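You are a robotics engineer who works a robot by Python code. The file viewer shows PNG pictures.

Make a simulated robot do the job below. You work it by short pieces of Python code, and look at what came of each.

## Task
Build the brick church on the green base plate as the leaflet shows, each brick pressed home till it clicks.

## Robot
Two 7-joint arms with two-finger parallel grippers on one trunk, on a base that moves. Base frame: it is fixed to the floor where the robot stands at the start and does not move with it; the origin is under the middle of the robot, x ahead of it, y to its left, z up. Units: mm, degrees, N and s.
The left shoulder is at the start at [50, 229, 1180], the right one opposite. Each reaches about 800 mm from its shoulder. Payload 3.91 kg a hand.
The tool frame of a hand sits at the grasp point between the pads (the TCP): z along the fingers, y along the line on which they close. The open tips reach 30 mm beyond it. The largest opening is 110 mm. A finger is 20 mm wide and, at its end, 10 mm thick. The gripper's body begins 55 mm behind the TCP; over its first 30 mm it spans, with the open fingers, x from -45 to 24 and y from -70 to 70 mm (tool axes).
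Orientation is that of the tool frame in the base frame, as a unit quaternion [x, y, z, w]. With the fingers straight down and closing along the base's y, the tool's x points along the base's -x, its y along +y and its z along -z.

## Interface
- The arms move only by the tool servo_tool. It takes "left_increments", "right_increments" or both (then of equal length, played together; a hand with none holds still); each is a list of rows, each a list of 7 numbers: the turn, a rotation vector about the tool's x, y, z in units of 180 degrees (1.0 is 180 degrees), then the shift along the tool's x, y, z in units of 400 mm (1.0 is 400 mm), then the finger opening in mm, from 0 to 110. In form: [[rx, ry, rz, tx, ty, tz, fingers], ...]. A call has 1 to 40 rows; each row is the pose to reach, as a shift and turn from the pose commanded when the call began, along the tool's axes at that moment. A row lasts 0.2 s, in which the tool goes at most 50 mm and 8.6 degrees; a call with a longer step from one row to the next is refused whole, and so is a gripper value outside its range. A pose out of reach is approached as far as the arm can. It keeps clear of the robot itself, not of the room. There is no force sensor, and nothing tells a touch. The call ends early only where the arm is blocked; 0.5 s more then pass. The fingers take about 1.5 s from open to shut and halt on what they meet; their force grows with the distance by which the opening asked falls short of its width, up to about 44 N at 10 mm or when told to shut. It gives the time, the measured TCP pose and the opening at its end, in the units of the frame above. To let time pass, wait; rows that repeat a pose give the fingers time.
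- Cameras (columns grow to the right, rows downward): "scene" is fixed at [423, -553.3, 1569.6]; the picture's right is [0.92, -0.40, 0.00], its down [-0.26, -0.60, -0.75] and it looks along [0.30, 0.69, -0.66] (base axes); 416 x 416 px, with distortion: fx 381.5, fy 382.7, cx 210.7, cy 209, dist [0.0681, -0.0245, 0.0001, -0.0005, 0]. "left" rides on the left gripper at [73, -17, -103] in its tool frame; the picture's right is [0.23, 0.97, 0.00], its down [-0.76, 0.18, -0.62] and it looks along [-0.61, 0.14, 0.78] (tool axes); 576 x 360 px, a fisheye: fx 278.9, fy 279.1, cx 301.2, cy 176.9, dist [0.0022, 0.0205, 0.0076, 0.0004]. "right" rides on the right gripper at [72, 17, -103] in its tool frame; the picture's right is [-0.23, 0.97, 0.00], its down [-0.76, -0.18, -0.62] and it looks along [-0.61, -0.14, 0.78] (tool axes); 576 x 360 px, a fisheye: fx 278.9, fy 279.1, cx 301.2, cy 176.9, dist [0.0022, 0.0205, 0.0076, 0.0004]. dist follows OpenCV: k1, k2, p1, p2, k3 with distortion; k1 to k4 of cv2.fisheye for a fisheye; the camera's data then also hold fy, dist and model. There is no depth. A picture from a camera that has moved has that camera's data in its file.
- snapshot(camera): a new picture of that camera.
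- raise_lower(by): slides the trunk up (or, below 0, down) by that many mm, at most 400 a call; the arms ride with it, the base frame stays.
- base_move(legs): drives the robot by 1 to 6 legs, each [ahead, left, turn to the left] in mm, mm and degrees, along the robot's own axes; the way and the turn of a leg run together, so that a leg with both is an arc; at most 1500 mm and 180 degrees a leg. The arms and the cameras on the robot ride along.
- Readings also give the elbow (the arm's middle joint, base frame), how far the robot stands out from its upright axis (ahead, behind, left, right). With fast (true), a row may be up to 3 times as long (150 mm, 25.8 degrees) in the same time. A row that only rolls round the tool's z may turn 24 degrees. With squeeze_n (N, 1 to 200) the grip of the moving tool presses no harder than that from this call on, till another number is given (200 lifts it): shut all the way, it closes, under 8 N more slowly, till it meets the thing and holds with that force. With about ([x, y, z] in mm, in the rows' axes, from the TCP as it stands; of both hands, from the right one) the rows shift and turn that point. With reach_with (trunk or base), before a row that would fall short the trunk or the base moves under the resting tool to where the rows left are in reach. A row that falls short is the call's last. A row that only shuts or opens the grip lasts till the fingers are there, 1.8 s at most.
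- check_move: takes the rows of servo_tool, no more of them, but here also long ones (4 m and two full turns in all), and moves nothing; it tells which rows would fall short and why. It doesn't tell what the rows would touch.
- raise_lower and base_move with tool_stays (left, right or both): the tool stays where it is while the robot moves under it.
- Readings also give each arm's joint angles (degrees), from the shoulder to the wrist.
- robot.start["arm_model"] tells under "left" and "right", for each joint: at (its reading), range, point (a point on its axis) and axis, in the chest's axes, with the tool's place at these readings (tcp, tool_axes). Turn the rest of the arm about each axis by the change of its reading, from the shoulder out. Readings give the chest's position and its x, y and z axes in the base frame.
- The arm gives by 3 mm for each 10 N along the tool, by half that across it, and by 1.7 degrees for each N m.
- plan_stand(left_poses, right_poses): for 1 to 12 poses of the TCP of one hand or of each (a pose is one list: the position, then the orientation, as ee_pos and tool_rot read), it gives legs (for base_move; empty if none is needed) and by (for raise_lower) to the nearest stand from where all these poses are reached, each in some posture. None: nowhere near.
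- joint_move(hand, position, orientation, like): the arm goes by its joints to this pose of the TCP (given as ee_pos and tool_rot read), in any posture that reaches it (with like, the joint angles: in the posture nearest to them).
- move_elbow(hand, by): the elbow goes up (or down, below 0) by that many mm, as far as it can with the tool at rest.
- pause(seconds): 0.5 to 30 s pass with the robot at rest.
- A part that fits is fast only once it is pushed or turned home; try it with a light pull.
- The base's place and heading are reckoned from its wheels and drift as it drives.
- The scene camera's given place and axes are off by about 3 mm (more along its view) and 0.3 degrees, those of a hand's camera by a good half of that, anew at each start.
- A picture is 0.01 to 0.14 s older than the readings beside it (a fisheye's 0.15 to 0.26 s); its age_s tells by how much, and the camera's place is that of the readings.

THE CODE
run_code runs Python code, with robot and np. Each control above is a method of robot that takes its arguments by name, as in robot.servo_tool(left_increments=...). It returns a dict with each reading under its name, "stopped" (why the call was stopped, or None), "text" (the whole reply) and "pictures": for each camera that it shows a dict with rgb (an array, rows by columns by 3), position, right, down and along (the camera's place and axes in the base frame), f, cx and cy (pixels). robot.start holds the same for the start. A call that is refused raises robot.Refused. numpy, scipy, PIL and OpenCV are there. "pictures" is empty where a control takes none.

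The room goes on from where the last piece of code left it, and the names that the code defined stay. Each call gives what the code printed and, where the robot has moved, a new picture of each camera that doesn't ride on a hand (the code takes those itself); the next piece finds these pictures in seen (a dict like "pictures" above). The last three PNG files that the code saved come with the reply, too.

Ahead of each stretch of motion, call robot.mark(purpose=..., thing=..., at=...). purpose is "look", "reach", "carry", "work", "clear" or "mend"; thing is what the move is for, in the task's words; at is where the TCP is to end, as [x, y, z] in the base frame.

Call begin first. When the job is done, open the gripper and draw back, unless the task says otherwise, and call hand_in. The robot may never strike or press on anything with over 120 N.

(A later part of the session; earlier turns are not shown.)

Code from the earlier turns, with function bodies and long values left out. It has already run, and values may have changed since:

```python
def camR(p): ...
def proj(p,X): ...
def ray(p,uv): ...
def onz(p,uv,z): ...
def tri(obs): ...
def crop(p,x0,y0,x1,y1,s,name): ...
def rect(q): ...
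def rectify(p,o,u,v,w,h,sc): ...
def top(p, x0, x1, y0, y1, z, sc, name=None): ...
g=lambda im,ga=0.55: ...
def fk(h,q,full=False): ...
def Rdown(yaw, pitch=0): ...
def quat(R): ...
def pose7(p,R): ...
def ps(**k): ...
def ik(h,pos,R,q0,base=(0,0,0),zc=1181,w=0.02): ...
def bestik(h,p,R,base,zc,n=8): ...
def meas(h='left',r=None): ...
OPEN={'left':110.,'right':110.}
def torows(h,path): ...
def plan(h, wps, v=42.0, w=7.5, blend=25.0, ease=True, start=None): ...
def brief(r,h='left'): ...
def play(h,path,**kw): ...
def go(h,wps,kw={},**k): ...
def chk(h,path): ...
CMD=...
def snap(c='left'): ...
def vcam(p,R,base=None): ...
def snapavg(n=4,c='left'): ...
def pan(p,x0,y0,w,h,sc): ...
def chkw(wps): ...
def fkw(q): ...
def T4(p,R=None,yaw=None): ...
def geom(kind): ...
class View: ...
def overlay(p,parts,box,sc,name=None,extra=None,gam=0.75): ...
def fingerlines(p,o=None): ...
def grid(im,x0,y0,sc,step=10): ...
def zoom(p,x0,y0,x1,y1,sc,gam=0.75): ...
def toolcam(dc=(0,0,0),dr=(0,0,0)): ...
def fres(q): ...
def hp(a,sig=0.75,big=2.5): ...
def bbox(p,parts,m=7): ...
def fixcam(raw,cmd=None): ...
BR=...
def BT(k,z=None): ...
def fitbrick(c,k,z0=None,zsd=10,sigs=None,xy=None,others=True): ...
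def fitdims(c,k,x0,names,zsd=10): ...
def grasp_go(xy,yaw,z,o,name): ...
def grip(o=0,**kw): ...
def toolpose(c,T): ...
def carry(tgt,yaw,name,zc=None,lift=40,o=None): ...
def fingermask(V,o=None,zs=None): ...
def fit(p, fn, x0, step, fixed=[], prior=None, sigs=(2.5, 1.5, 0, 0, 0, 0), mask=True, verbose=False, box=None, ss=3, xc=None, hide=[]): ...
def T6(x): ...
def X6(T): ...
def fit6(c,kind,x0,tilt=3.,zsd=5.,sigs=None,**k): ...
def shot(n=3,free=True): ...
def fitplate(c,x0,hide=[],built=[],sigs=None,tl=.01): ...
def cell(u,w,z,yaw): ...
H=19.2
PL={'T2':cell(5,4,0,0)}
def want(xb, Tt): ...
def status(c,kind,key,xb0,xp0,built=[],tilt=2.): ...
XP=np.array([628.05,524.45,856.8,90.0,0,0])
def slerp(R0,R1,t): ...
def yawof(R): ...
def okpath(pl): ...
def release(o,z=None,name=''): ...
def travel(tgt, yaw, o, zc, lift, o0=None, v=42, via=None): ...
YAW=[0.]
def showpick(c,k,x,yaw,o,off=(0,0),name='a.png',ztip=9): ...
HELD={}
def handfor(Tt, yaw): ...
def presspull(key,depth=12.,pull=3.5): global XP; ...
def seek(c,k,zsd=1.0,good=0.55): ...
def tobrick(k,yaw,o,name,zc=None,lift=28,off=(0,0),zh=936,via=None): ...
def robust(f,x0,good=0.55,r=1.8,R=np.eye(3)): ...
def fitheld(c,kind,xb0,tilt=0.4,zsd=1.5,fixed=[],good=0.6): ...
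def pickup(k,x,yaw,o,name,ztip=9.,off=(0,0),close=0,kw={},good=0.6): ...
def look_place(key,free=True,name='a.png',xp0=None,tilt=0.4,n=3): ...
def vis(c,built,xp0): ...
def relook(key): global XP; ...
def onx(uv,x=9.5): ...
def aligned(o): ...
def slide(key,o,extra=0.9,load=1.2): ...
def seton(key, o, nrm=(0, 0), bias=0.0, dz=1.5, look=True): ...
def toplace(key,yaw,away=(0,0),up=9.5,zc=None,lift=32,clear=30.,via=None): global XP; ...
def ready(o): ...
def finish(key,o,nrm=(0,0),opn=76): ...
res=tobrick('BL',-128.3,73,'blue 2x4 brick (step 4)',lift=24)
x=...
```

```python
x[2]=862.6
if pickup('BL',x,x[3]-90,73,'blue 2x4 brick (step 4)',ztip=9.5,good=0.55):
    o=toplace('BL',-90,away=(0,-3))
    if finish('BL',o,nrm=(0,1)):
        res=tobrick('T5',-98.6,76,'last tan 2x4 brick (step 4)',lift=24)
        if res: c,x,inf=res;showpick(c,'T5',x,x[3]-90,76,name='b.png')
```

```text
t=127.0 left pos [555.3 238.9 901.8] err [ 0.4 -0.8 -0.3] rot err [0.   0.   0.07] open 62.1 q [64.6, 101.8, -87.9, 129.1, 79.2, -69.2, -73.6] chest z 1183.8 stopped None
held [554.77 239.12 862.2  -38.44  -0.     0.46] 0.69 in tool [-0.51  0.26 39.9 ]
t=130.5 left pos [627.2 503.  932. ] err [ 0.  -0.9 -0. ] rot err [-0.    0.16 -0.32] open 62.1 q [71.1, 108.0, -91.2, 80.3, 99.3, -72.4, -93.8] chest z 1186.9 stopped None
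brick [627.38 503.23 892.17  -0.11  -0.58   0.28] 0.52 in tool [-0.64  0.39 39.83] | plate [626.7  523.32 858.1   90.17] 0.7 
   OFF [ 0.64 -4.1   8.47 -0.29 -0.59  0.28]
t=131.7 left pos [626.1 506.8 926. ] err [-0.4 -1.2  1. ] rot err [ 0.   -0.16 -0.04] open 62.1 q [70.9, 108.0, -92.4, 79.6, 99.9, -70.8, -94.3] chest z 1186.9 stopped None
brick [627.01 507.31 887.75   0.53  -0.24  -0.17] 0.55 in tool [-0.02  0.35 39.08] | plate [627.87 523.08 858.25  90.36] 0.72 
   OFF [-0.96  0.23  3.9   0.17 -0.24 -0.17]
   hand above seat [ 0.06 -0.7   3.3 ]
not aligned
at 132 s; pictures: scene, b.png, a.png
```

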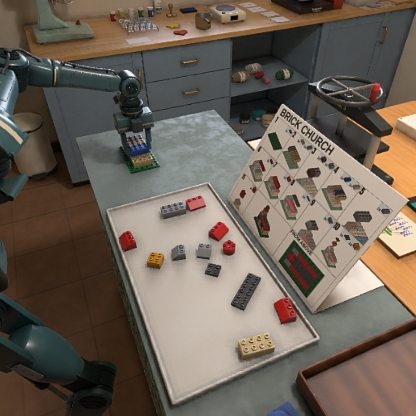

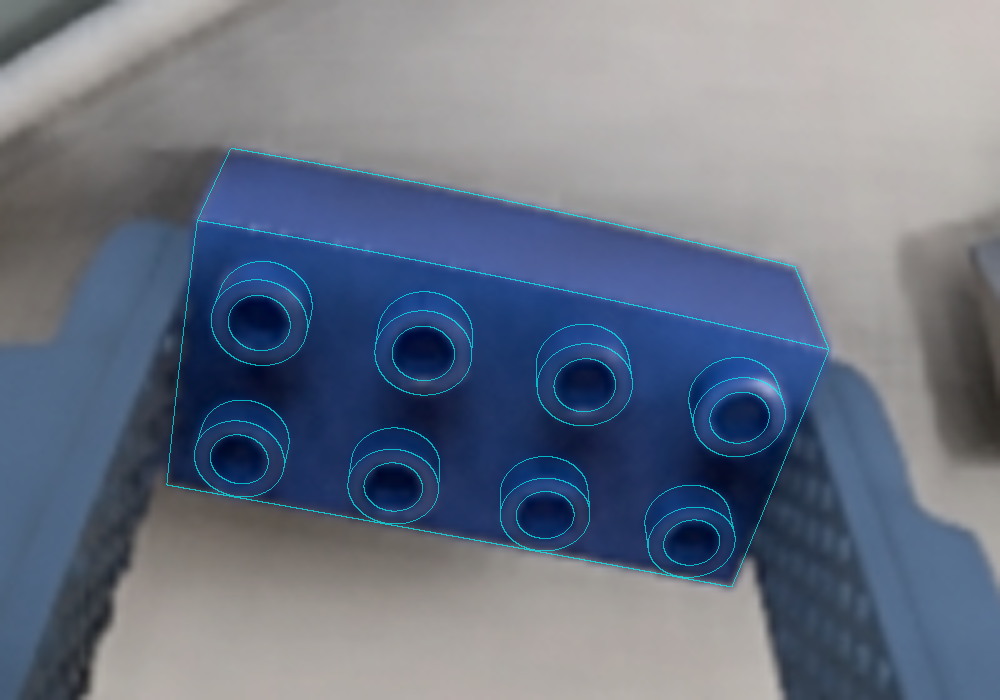

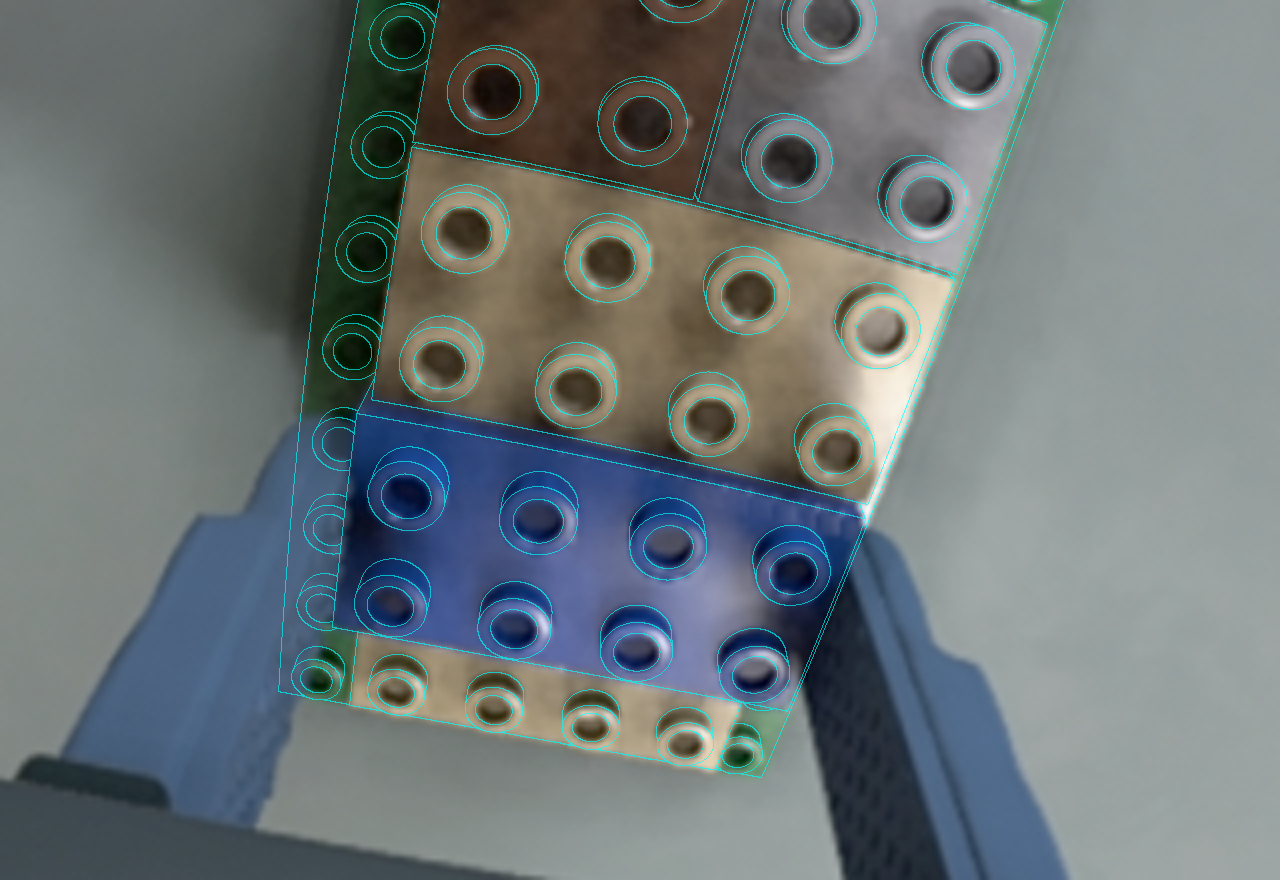

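```python
def redo(key,o,nrm=(0,0)):
    nrm=np.r_[nrm,0.];t=-o[:3]*[1,1,0];t-=nrm*(t@nrm) if np.count_nonzero(nrm)==1 else 0
    s_=HELD['seat']+t;R_=HELD['R'];og=OPEN['left'];a=-nrm*1.0
    robot.mark(purpose='mend',thing='realign '+HELD['name'],at=(s_+a+[0,0,8]).round(1).tolist())
    play('left',[(HELD['seat']+[0,0,6],R_,og),(s_+a+[0,0,11],R_,og),(s_+a+[0,0,14.5],R_,og),(s_+a+[0,0,12],R_,og),(s_+a+[0,0,8.3],R_,og)])
    return relook(key)
o=redo('BL',HELD['o'],(0,1))
```

```text
t=133.2 left pos [628.1 505.7 931.3] err [ 0.6 -1.3 -0.1] rot err [0.   0.   0.04] open 62.1 q [70.8, 108.1, -91.2, 79.7, 99.7, -72.0, -94.1] chest z 1186.9 stopped None
brick [627.83 506.87 892.25   0.61  -0.33  -0.08] 0.52 in tool [-0.13  0.36 39.16] | plate [627.72 524.24 857.03  90.5 ] 0.7 
   OFF [-0.04 -1.37  9.62  0.11 -0.34 -0.08]
at 133 s; pictures: scene, a.png
```

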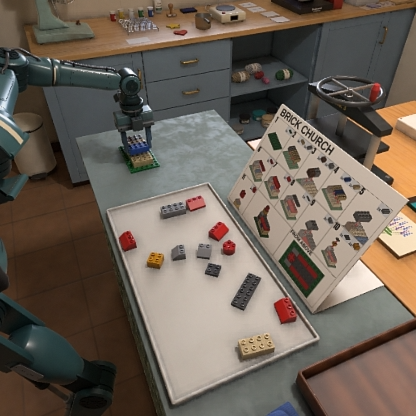

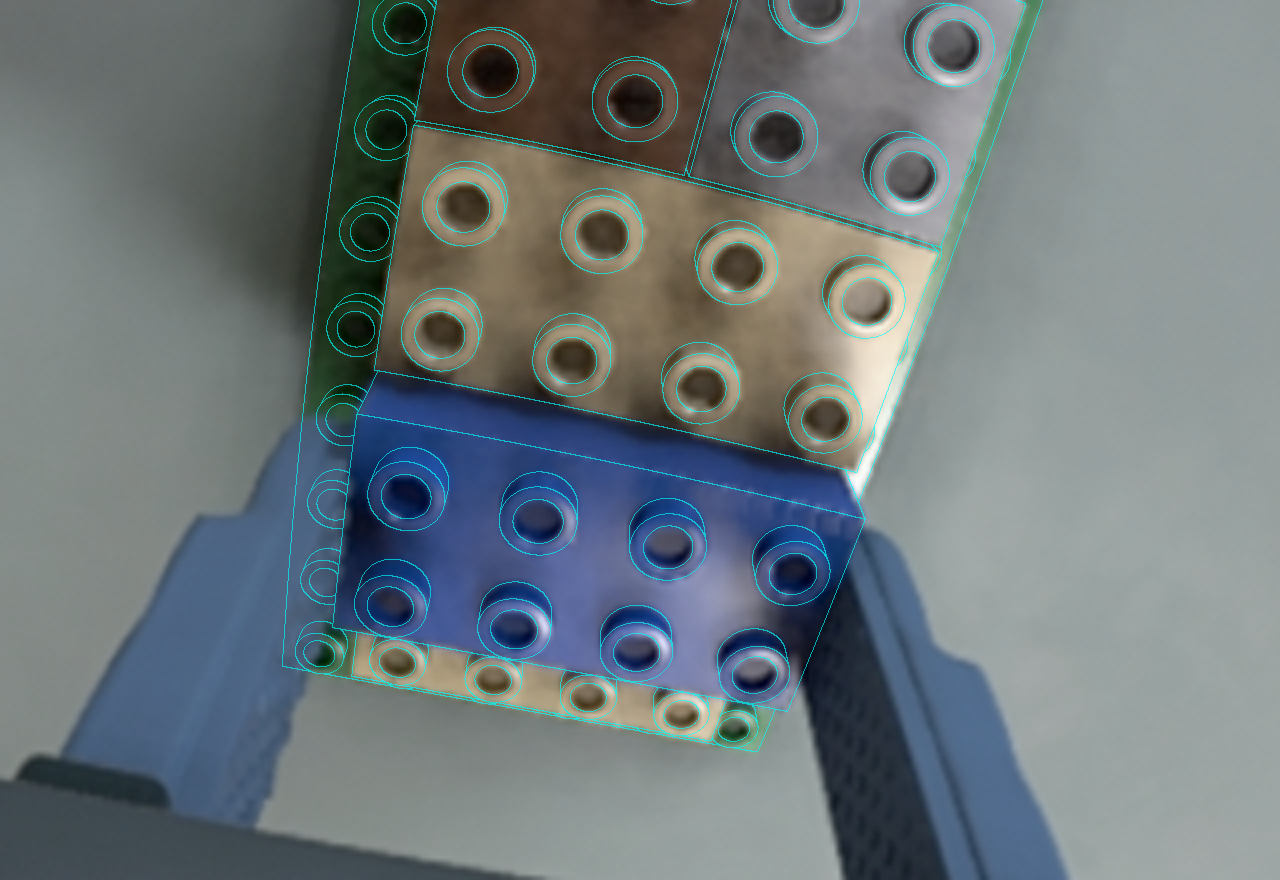

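```python
if finish('BL',o,nrm=(0,1)):
    res=tobrick('T5',-98.6,76,'last tan 2x4 brick (step 4)',lift=24)
    if res: c,x,inf=res;showpick(c,'T5',x,x[3]-90,76,name='b.png')
```

```text
t=134.3 left pos [628.4 508.9 926.2] err [0.9 0.5 2.9] rot err [0.   0.   0.15] open 62.1 q [70.6, 107.4, -92.1, 78.7, 100.2, -71.0, -94.6] chest z 1186.3 stopped None
brick [629.4  508.62 887.08   0.59  -0.23  -0.06] 0.55 in tool [-0.01  0.37 39.07] | plate [628.02 524.43 857.67  90.61] 0.72 
   OFF [ 1.21  0.18  3.81 -0.02 -0.24 -0.05]
   hand above seat [1.56 0.23 4.36]
not aligned
at 134 s; pictures: scene, a.png
```

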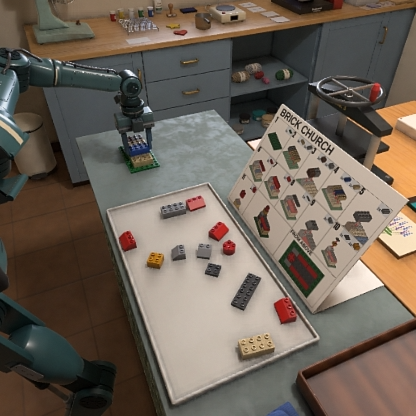

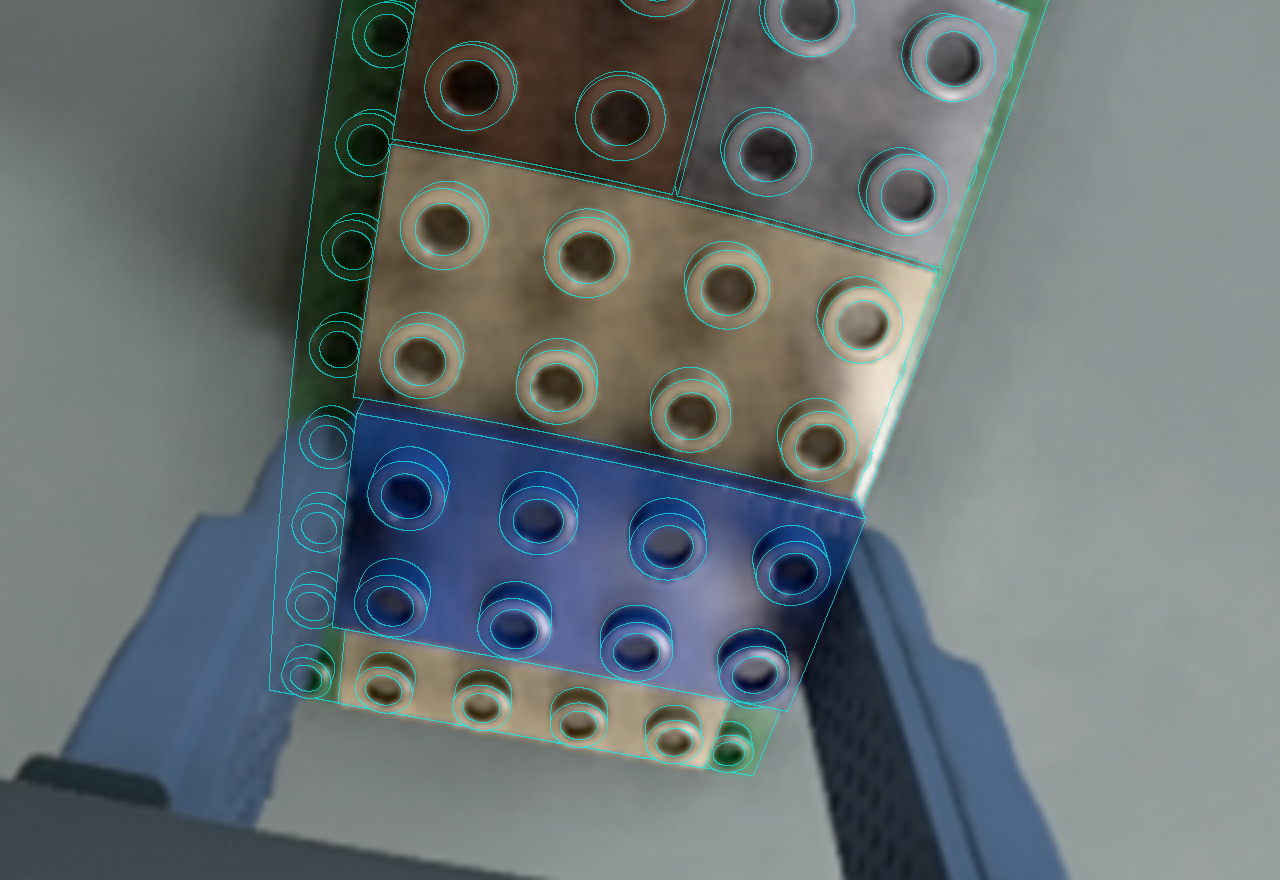

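```python
s_=HELD['seat']+[-0.6,0,0];R_=HELD['R']
robot.mark(purpose='mend',thing='realign '+HELD['name'],at=(s_+[0,-0.6,6]).round(1).tolist())
play('left',[(HELD['seat']+[0,0,5],R_,0),(s_+[0,-0.6,8],R_,0)])
o=relook('BL');print(CMD['left'][0]-s_)
```

```text
t=135.1 left pos [626.9 506.9 931.2] err [-0.  -0.9  1. ] rot err [0.   0.   0.15] open 62.1 q [70.5, 108.1, -91.2, 79.7, 99.8, -71.9, -94.1] chest z 1186.1 stopped None
brick [627.25 507.5  890.93   0.61  -0.5   -0.02] 0.55 in tool [-0.27  0.38 39.25] | plate [627.77 524.27 857.9   90.56] 0.71 
   OFF [-0.67 -0.77  7.42  0.04 -0.51 -0.02]
[ 0.  -0.6  8. ]
at 135 s; pictures: scene, a.png
```

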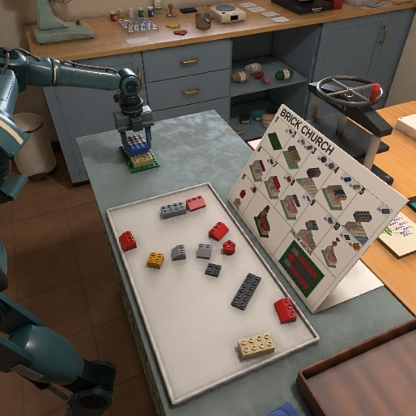

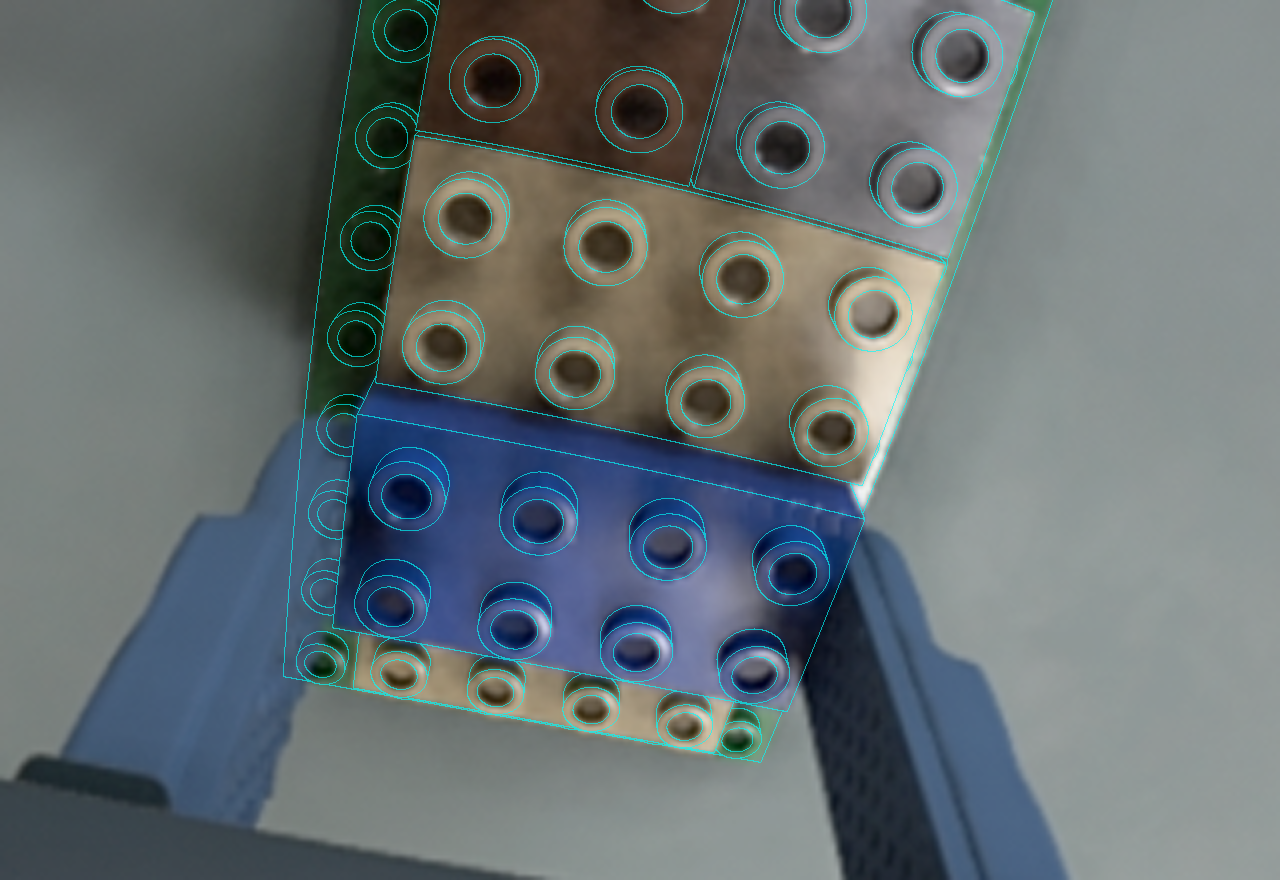

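```python
def nudge(key,d):
    p,R=CMD['left'];robot.mark(purpose='carry',thing=HELD['name'],at=(p+d).round(1).tolist())
    play('left',[(p+np.array(d),R,OPEN['left'])]);return relook(key)
o=nudge('BL',np.array([0.5,0.45,-1.6]))
```

```text
t=135.7 left pos [629.1 506.2 928.1] err [ 1.7 -2.  -0.5] rot err [0.   0.   0.15] open 62.1 q [70.5, 107.8, -91.5, 79.5, 99.9, -71.5, -94.1] chest z 1185.7 stopped None
brick [627.79 507.91 889.34   0.58  -0.67  -0.07] 0.55 in tool [-0.31  0.38 39.24] | plate [626.91 525.75 857.24  90.59] 0.72 
   OFF [ 0.72 -1.85  6.5  -0.01 -0.68 -0.07]
at 136 s; pictures: scene, a.png
```

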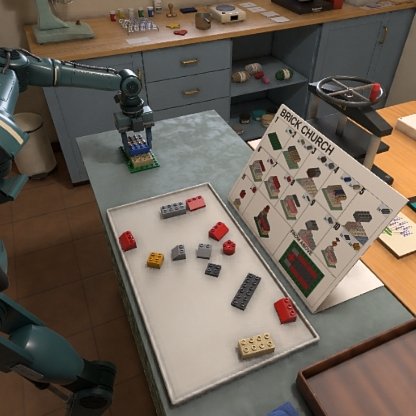

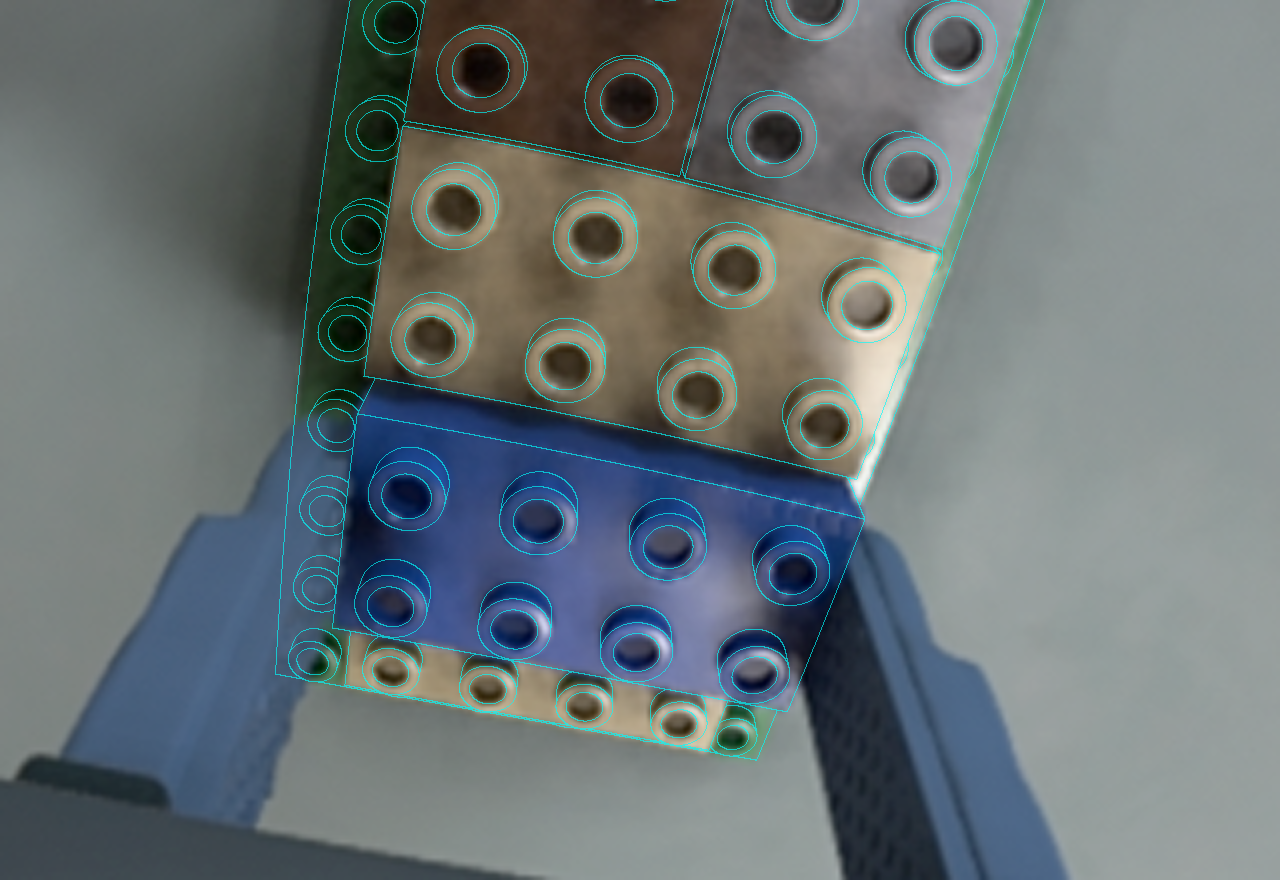

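```python
SAMP=[]
def land(key,seat,nrm=(0,0),lift=False,dz=1.5,bias=0.35,look=True):
    p,R=CMD['left'];R1=HELD['R'];og=OPEN['left'];nrm=np.r_[nrm,0.];seat=np.array(seat,float)+nrm*bias;HELD['seat']=seat.copy()
    robot.mark(purpose='mend' if lift else 'carry',thing=HELD['name'],at=seat.round(1).tolist())
    if lift: rows=[(np.r_[p[:2],seat[2]+5.5],R1,og),(seat-nrm*0.9+[0,0,7.8],R1,og)];z1=7.0
    else: z1=max(p[2]-seat[2]-1.0,min(p[2]-seat[2],6.5));rows=[(seat-nrm*0.9+[0,0,z1],R1,og)];z1-=1.2
    rows+=[(seat+[0,0,z],R1,og) for z in np.linspace(z1,dz,max(3,int(np.ceil((z1-dz)/2.0))+1))]
    play('left',rows)
    if not look:return
    c,xb,xp,o=look_place(key,free=False,xp0=XP+np.r_[0.5,-0.5,0.5,0,0,0]);HELD['xp']=xp;e=c['pm']-seat;print('   hand above seat',e.round(2));HELD['o']=o
    HELD['seat'][2]+=np.clip(e[2]-o[2],-2,2)*0.5
    SAMP.append(np.r_[(seat-o[:3])[:2],HELD['seat'][2]]);return o
def sample(o):
    p,R=CMD['left'];yw=YAW[0]-o[3];R1=Rdown(yw);HT=HELD['HT'];HELD['R']=R1;YAW[0]=yw
    s=p+R@HT[:3,3]-o[:3]-R1@HT[:3,3];SAMP.append(s);return s
def aligned(o): return HELD['good'] and np.abs(o[:2]).max()<0.62 and o[2]<4.45 and abs(o[3])<1.2
def finish(key,o,nrm=(0,0),opn=76,tries=3,fresh=True):
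    if fresh:
        if not ready(o): print('not ready');return False
        SAMP.clear();s=sample(o);s[2]+=0.5*(857.0-XP[2])
    o=land(key,np.mean(SAMP,0),nrm)
    for i in range(tries-1):
        if aligned(o) or not HELD['good'] or np.abs(o[:2]).max()>2.5:break
        o=land(key,np.mean(SAMP,0),nrm,lift=True)
    if not aligned(o): print('not aligned');return False
    if not presspull(key): return False
    release(opn,HELD['seat'][2]+0.3,HELD['name']);return True
s=sample(o);print(s);SAMP[:]=[s+[627.25-626.91,524.6-525.75,0]]*4
if finish('BL',o,nrm=(0,1),fresh=False):
    res=tobrick('T5',-98.6,76,'last tan 2x4 brick (step 4)',lift=24)
    if res: c,x,inf=res;showpick(c,'T5',x,x[3]-90,76,name='b.png')
```

```text
[626.70431178 510.05250971 922.075985  ]
t=136.8 left pos [628.3 508.  926. ] err [ 1.3 -1.3  2.4] rot err [0.   0.   0.15] open 62.1 q [70.3, 107.5, -92.1, 78.9, 100.3, -70.8, -94.6] chest z 1185.7 stopped None
brick [629.2  508.39 887.43   0.61  -0.32  -0.13] 0.56 in tool [-0.    0.36 39.09] | plate [628.82 524.49 858.7   90.57] 0.71 
   OFF [ 0.23 -0.1   3.13  0.04 -0.32 -0.13]
   hand above seat [ 1.79 -0.85  4.44]
t=138.1 left pos [628.9 508.7 922.4] err [ 1.9 -0.6 11.7] rot err [ 0.   -0.16 -0.02] open 62.1 q [70.1, 107.0, -92.9, 78.2, 100.8, -69.8, -95.0] chest z 1185.5 stopped None
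t=139.5 left pos [627.8 508.5 925.7] err [ 0.8 -0.8 -0. ] rot err [-0.08  0.08  0.15] open 62.1 q [69.9, 107.8, -91.8, 79.2, 100.4, -70.8, -94.6] chest z 1186.5 stopped None
brick [629.01 508.15 886.32   0.77  -0.26  -0.37] 0.58 in tool [-0.35  0.56 39.6 ] | plate [628.5  524.62 861.63  90.57] 0.74 
   OFF [ 0.35 -0.48 -0.91  0.2  -0.28 -0.36]
   pressed at -0.33 hand above seat [ 1.45 -0.71  3.19]
   FAST
t=140.2 left pos [627.5 508.5 923.3] err [ 0.5 -0.8  0.3] rot err [-0.08  0.08  0.15] open 76.2 q [69.9, 107.6, -92.3, 79.0, 100.6, -70.3, -94.7] chest z 1186.6 stopped None
t=145.0 left pos [ 658.5 -233.8  936.4] err [ 1.2 -1.2  0.4] rot err [0.19 0.31 0.25] open 76.2 q [78.3, 7.9, -80.3, 59.6, 76.1, -91.3, -22.5] chest z 1184.9 stopped None
seen T5 [ 656.32 -234.74  862.69   -8.3 ] 0.5 was [ 657.3 -232.6   -8.6]
at 145 s; pictures: scene, a.png, b.png
```

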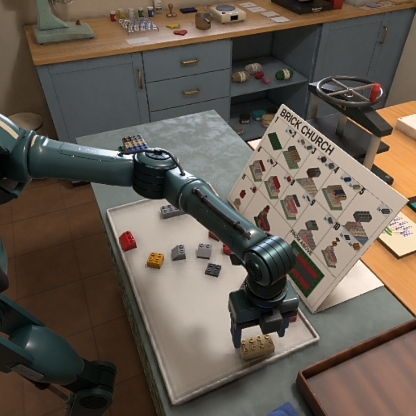

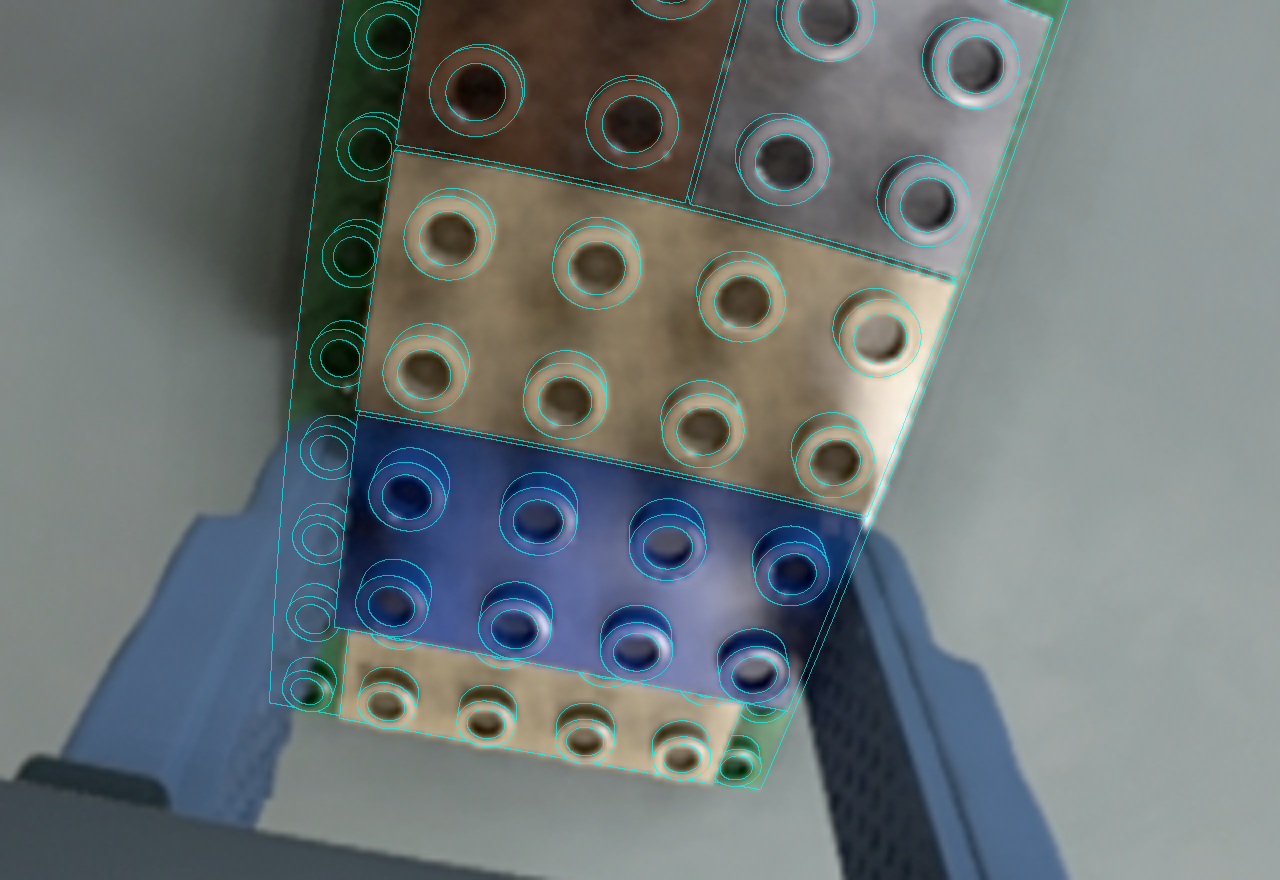

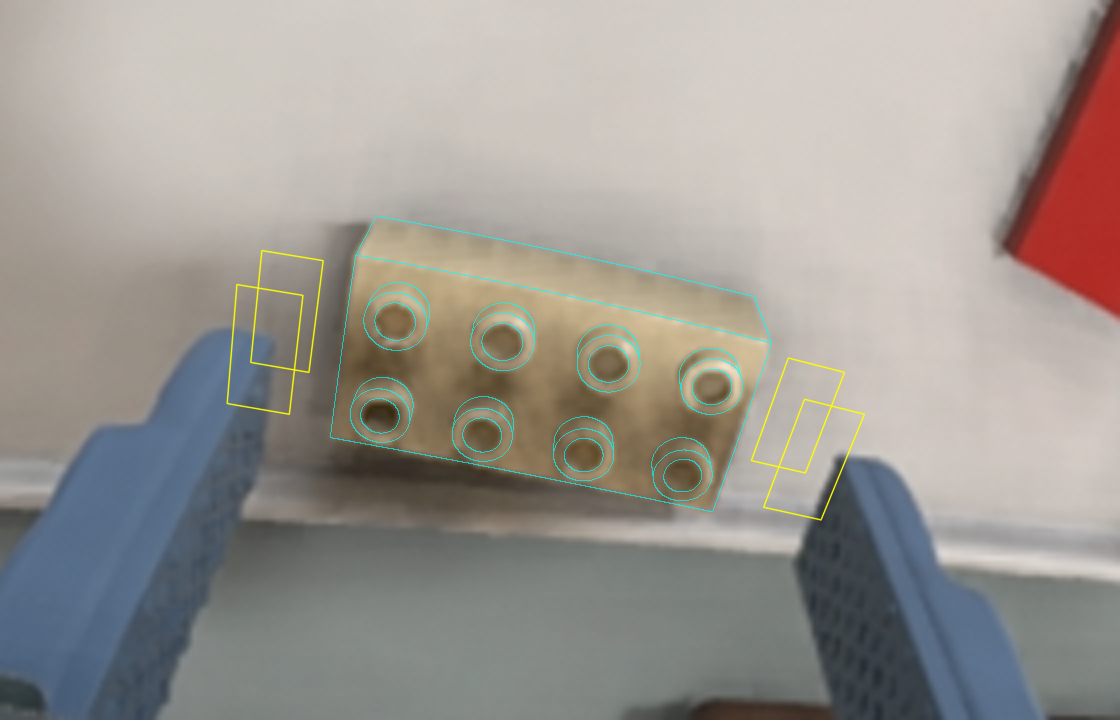

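```python
x[2]=863.0
if pickup('T5',x,x[3]-90,76,'last tan 2x4 brick (step 4)',ztip=9.5,good=0.5):
    o=toplace('T5',-90,away=(0,-2.8),up=10.5)
    if finish('T5',o,nrm=(0,1)):
        res=tobrick('G1',-3,44,'grey 2x4 brick (step 5)',lift=24)
        if res: c,x,inf=res;showpick(c,'G1',x,x[3],44,name='b.png')
```

```text
t=147.0 left pos [ 656.5 -234.7  902.3] err [ 0.2  0.  -0.2] rot err [ 0.15 -0.17 -0.05] open 62.5 q [76.7, 7.4, -83.5, 58.2, 76.2, -87.1, -22.7] chest z 1182.1 stopped None
held [ 656.57 -233.8   863.77   -8.74   -0.41    0.82] 0.5 in tool [ 0.86  0.03 38.73]
t=152.4 left pos [627.9 473.1 932.1] err [ 0.4 -0.6  0.3] rot err [0.4  0.08 0.3 ] open 62.5 q [68.1, 108.7, -88.0, 86.9, 97.9, -71.9, -86.5] chest z 1182.4 stopped None
brick [627.44 474.76 893.15   0.93  -0.04   0.82] 0.56 in tool [ 0.81  0.05 38.69] | plate [625.91 524.82 856.68  90.68] 0.65 
   OFF [ 0.95 -2.06 10.86  0.25 -0.04  0.82]
t=153.9 left pos [627.6 473.9 925.1] err [ 1.  -2.2  2.5] rot err [ 0.08 -0.08 -0.1 ] open 62.5 q [68.0, 108.6, -89.3, 86.4, 98.6, -70.3, -87.8] chest z 1182.5 stopped None
brick [627.54 475.78 887.16   0.29  -0.63   0.66] 0.64 in tool [ 0.84  0.03 38.61] | plate [627.39 523.85 858.03  90.46] 0.66 
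   OFF [-0.24 -0.08  3.53 -0.17 -0.63  0.67]
   hand above seat [ 0.91 -1.19  4.64]
t=155.2 left pos [626.2 476.  921.8] err [-0.4 -0.1 12.1] rot err [ 0.   -0.32  0.06] open 62.5 q [67.7, 108.2, -90.0, 85.8, 98.9, -69.3, -88.1] chest z 1182.5 stopped None
t=156.4 left pos [628.3 475.4 922.9] err [ 1.7 -0.7 -1.8] rot err [-0.24  0.08 -0.02] open 62.5 q [67.6, 108.6, -89.1, 86.2, 99.0, -70.3, -87.9] chest z 1181.7 stopped None
brick [627.5  476.71 885.16   0.29  -0.61   0.96] 0.67 in tool [ 0.95 -0.02 38.52] | plate [627.4  524.76 859.21  90.61] 0.68 
   OFF [-0.42 -0.05  0.34 -0.32 -0.61  0.96]
   pressed at 0.12 hand above seat [ 1.04 -0.2   2.  ]
   FAST
t=157.1 left pos [626.3 475.6 922.5] err [-0.3 -0.5  0.5] rot err [-0.24  0.08 -0.02] open 76.1 q [67.5, 108.4, -89.4, 86.1, 99.1, -69.9, -87.9] chest z 1181.8 stopped None
t=160.5 left pos [642.  211.4 935.9] err [-0.  -0.6 -0.1] rot err [0.12 0.11 0.14] open 43.8 q [64.6, 88.1, -74.4, 113.3, 85.2, -81.6, 47.8] chest z 1180.6 stopped None
seen G1 [640.5  208.33 863.62  -2.63] 0.73 was [642.  212.   -3.1]
at 160 s; pictures: scene, a.png, b.png
```

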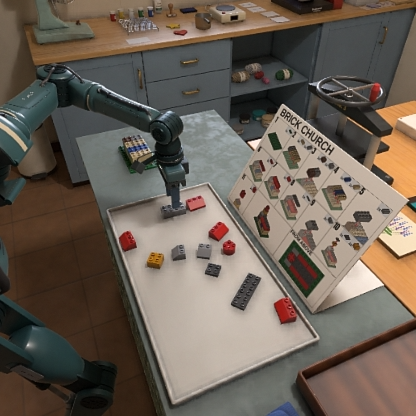

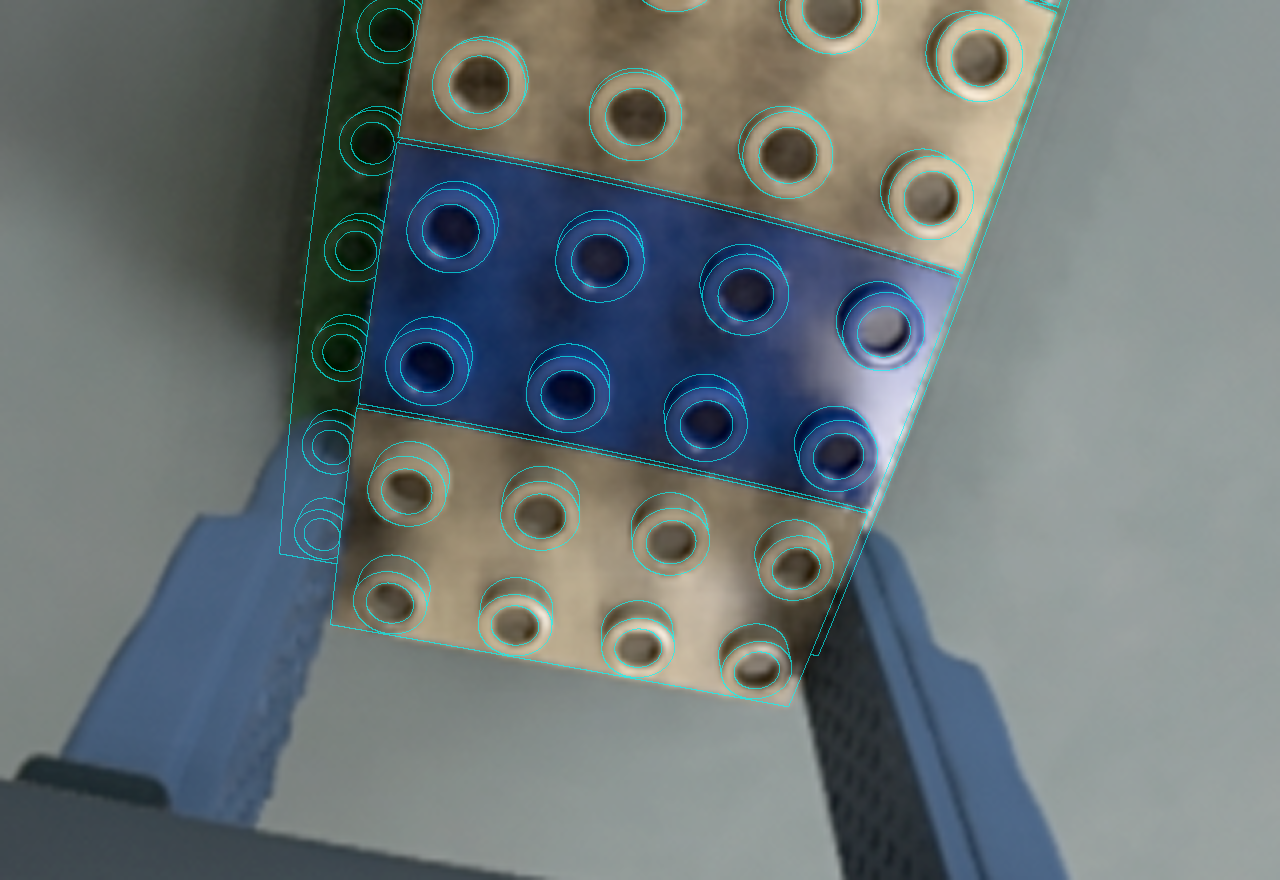

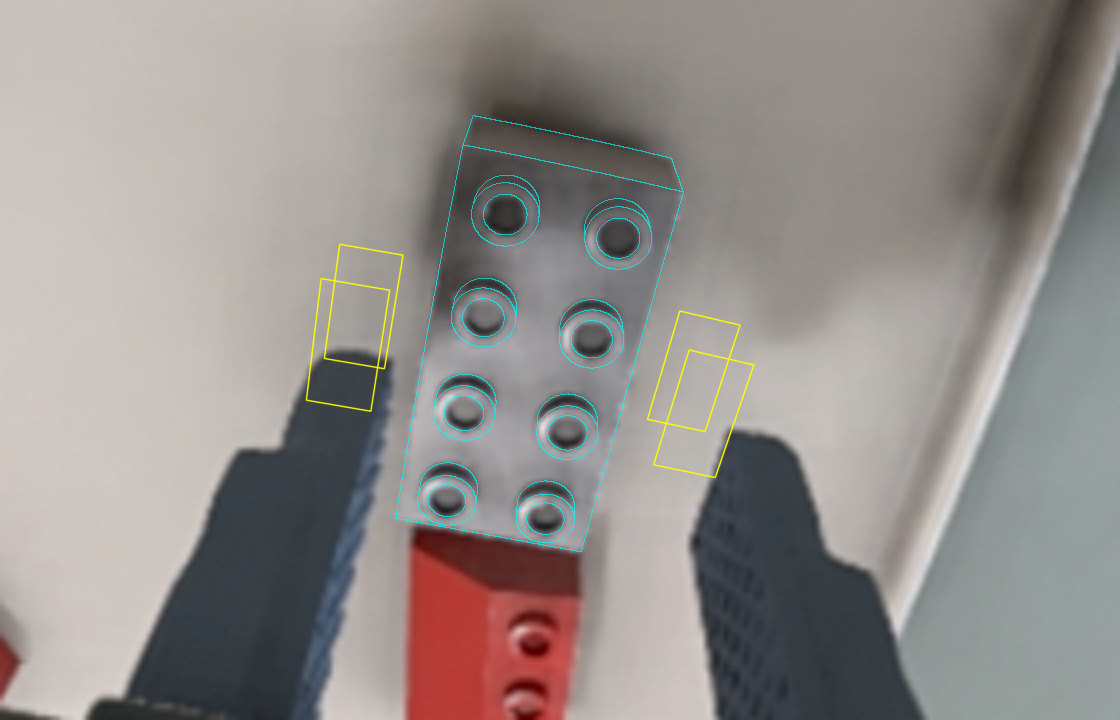

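```python
if pickup('G1',x,x[3],44,'grey 2x4 brick (step 5)',ztip=9.5,good=0.55):
    o=toplace('G1',0,clear=22,up=10)
    ok=finish('G1',o,opn=43)
```

```text
t=162.3 left pos [641.1 208.6 901.9] err [ 0.6  0.3 -1.2] rot err [0.12 0.23 0.11] open 30.3 q [61.1, 86.4, -76.7, 112.2, 82.3, -76.5, 49.3] chest z 1180.6 stopped None
held [641.05 208.69 863.9   -2.6    0.05  -0.36] 0.52 in tool [-0.67  0.28 39.22]
t=165.9 left pos [625.9 572.4 951.1] err [ 0.7 -0.3  0.1] rot err [ 0.12 -0.11  0.17] open 30.3 q [69.4, 106.3, -88.3, 64.2, 103.2, -76.2, -17.4] chest z 1183.3 stopped None
brick [625.41 572.92 912.27   0.77  -0.11  -0.19] 0.69 in tool [-0.15  0.19 38.75] | plate [627.35 525.79 857.16  90.64] 0.74 
   OFF [-1.4  -0.86 10.31  0.13 -0.11 -0.2 ]
t=167.3 left pos [627.5 573.3 943.7] err [ 0.9 -0.2  1.6] rot err [ 0.23 -0.11  0.3 ] open 30.3 q [69.3, 105.8, -89.5, 63.7, 103.9, -74.9, -17.6] chest z 1183.4 stopped None
brick [627.22 573.39 905.57   0.77  -0.03  -0.15] 0.68 in tool [-0.11  0.17 38.74] | plate [628.37 525.43 857.01  90.85] 0.74 
   OFF [-0.42 -0.03  3.76 -0.09 -0.04 -0.16]
   hand above seat [ 0.42 -0.47  3.68]
t=168.6 left pos [626.9 572.8 941.7] err [ 0.3 -0.7 13.1] rot err [ 0.12 -0.34  0.3 ] open 30.3 q [69.2, 105.2, -90.5, 62.8, 104.7, -74.1, -18.3] chest z 1182.5 stopped None
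t=170.5 left pos [626.1 573.3 943.5] err [-0.5 -0.2 -0.1] rot err [ 0.23  0.12 -0.16] open 30.3 q [69.0, 105.7, -89.3, 63.5, 103.9, -75.2, -18.2] chest z 1181.8 stopped None
brick [626.66 573.83 905.47   0.35  -0.15  -0.12] 0.68 in tool [-0.41  0.2  39.03] | plate [627.14 525.81 860.66  90.56] 0.73 
   OFF [-0.01  0.03  0.01 -0.21 -0.15 -0.12]
   pressed at 1.11 hand above seat [-0.24  0.01  3.92]
   FAST
t=171.3 left pos [626.7 572.9 941.3] err [ 0.1 -0.6  0.4] rot err [ 0.23  0.   -0.16] open 43.0 q [68.9, 105.5, -89.7, 63.4, 104.2, -74.7, -18.2] chest z 1181.8 stopped None
at 171 s; pictures: scene, b.png, a.png
```

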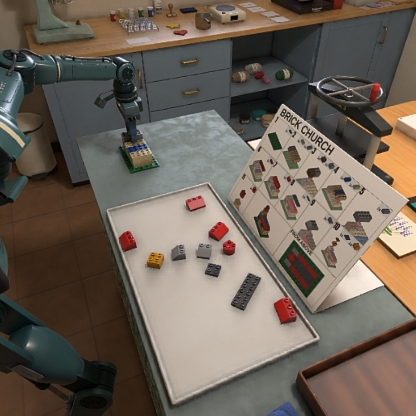

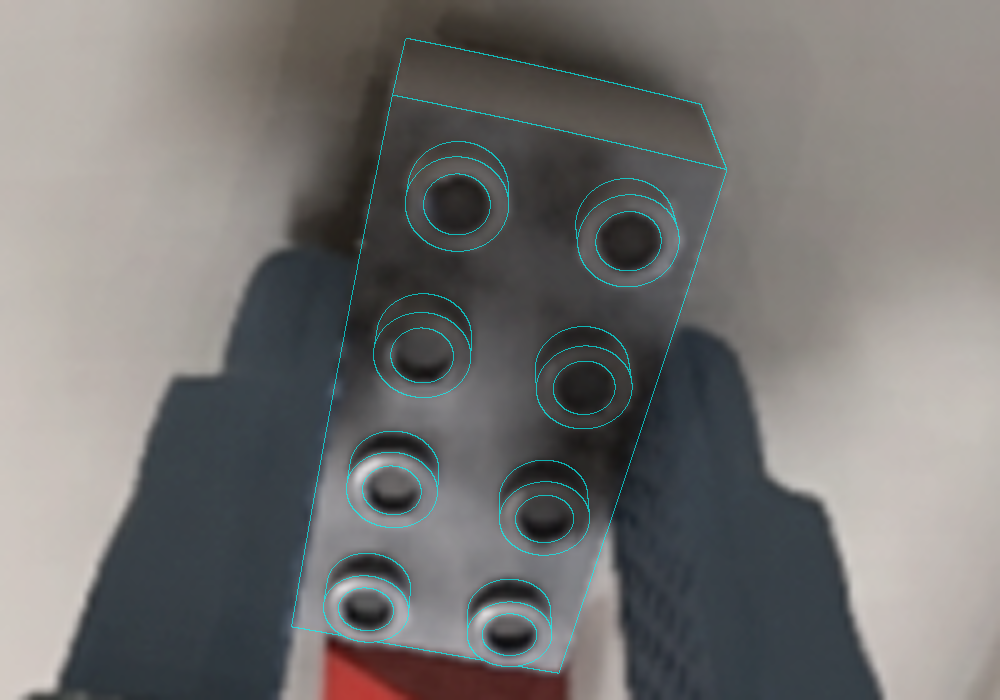

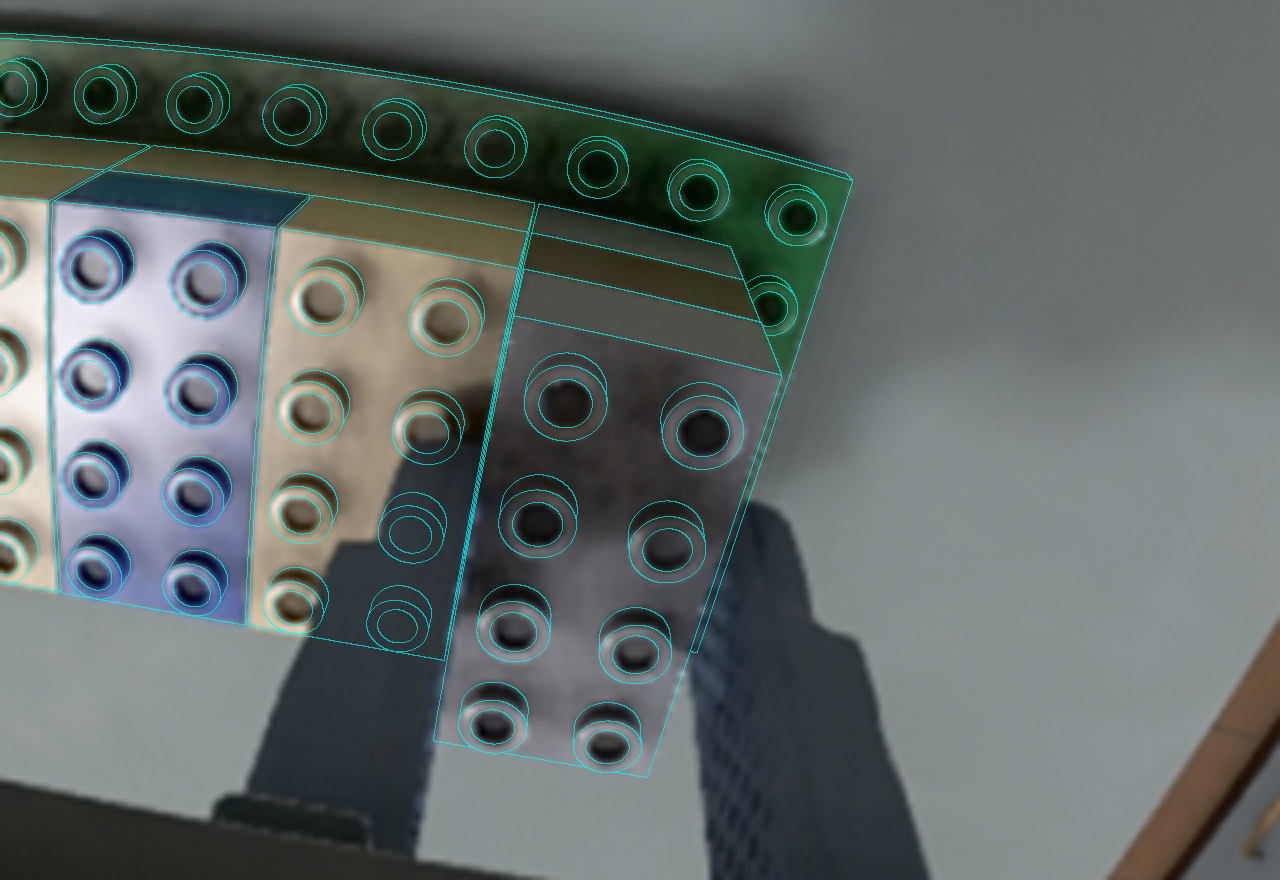

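```python
PL.update(RS1=cell(4.5,4,2*H,0),RS2=cell(7.5,4,2*H,0),RS3=cell(4.5,2,2*H,180),RS4=cell(7.5,2,2*H,180))
def rot2(yaw,v): a=np.radians(yaw);return np.array([np.cos(a)*v[0]-np.sin(a)*v[1],np.sin(a)*v[0]+np.cos(a)*v[1]])
BR['RS1'][1:3]=[707.6,209]
res=tobrick('RS1',3.8,13.5,'red 2x3 slope (step 6)',lift=22,off=rot2(3.8,(8,8)),zh=928,zc=968)
if res: c,x,inf=res;showpick(c,'RS1',x,x[3],13.5,off=rot2(x[3],(8,8)),name='b.png',ztip=19.2);crop(c,200,50,400,200,6,'a.png')
```

```text
t=174.2 left pos [714.8 216.9 929.5] err [-0.3 -0.6  1.5] rot err [-0.01  0.23 -0.13] open 13.4 q [68.1, 78.6, -76.4, 94.9, 85.2, -82.6, 45.1] chest z 1185.9 stopped None
seen RS1 [710.09 209.05 858.99   3.58] 0.66 was [707.6 209.    3.8]
at 174 s; pictures: scene, b.png, a.png
```

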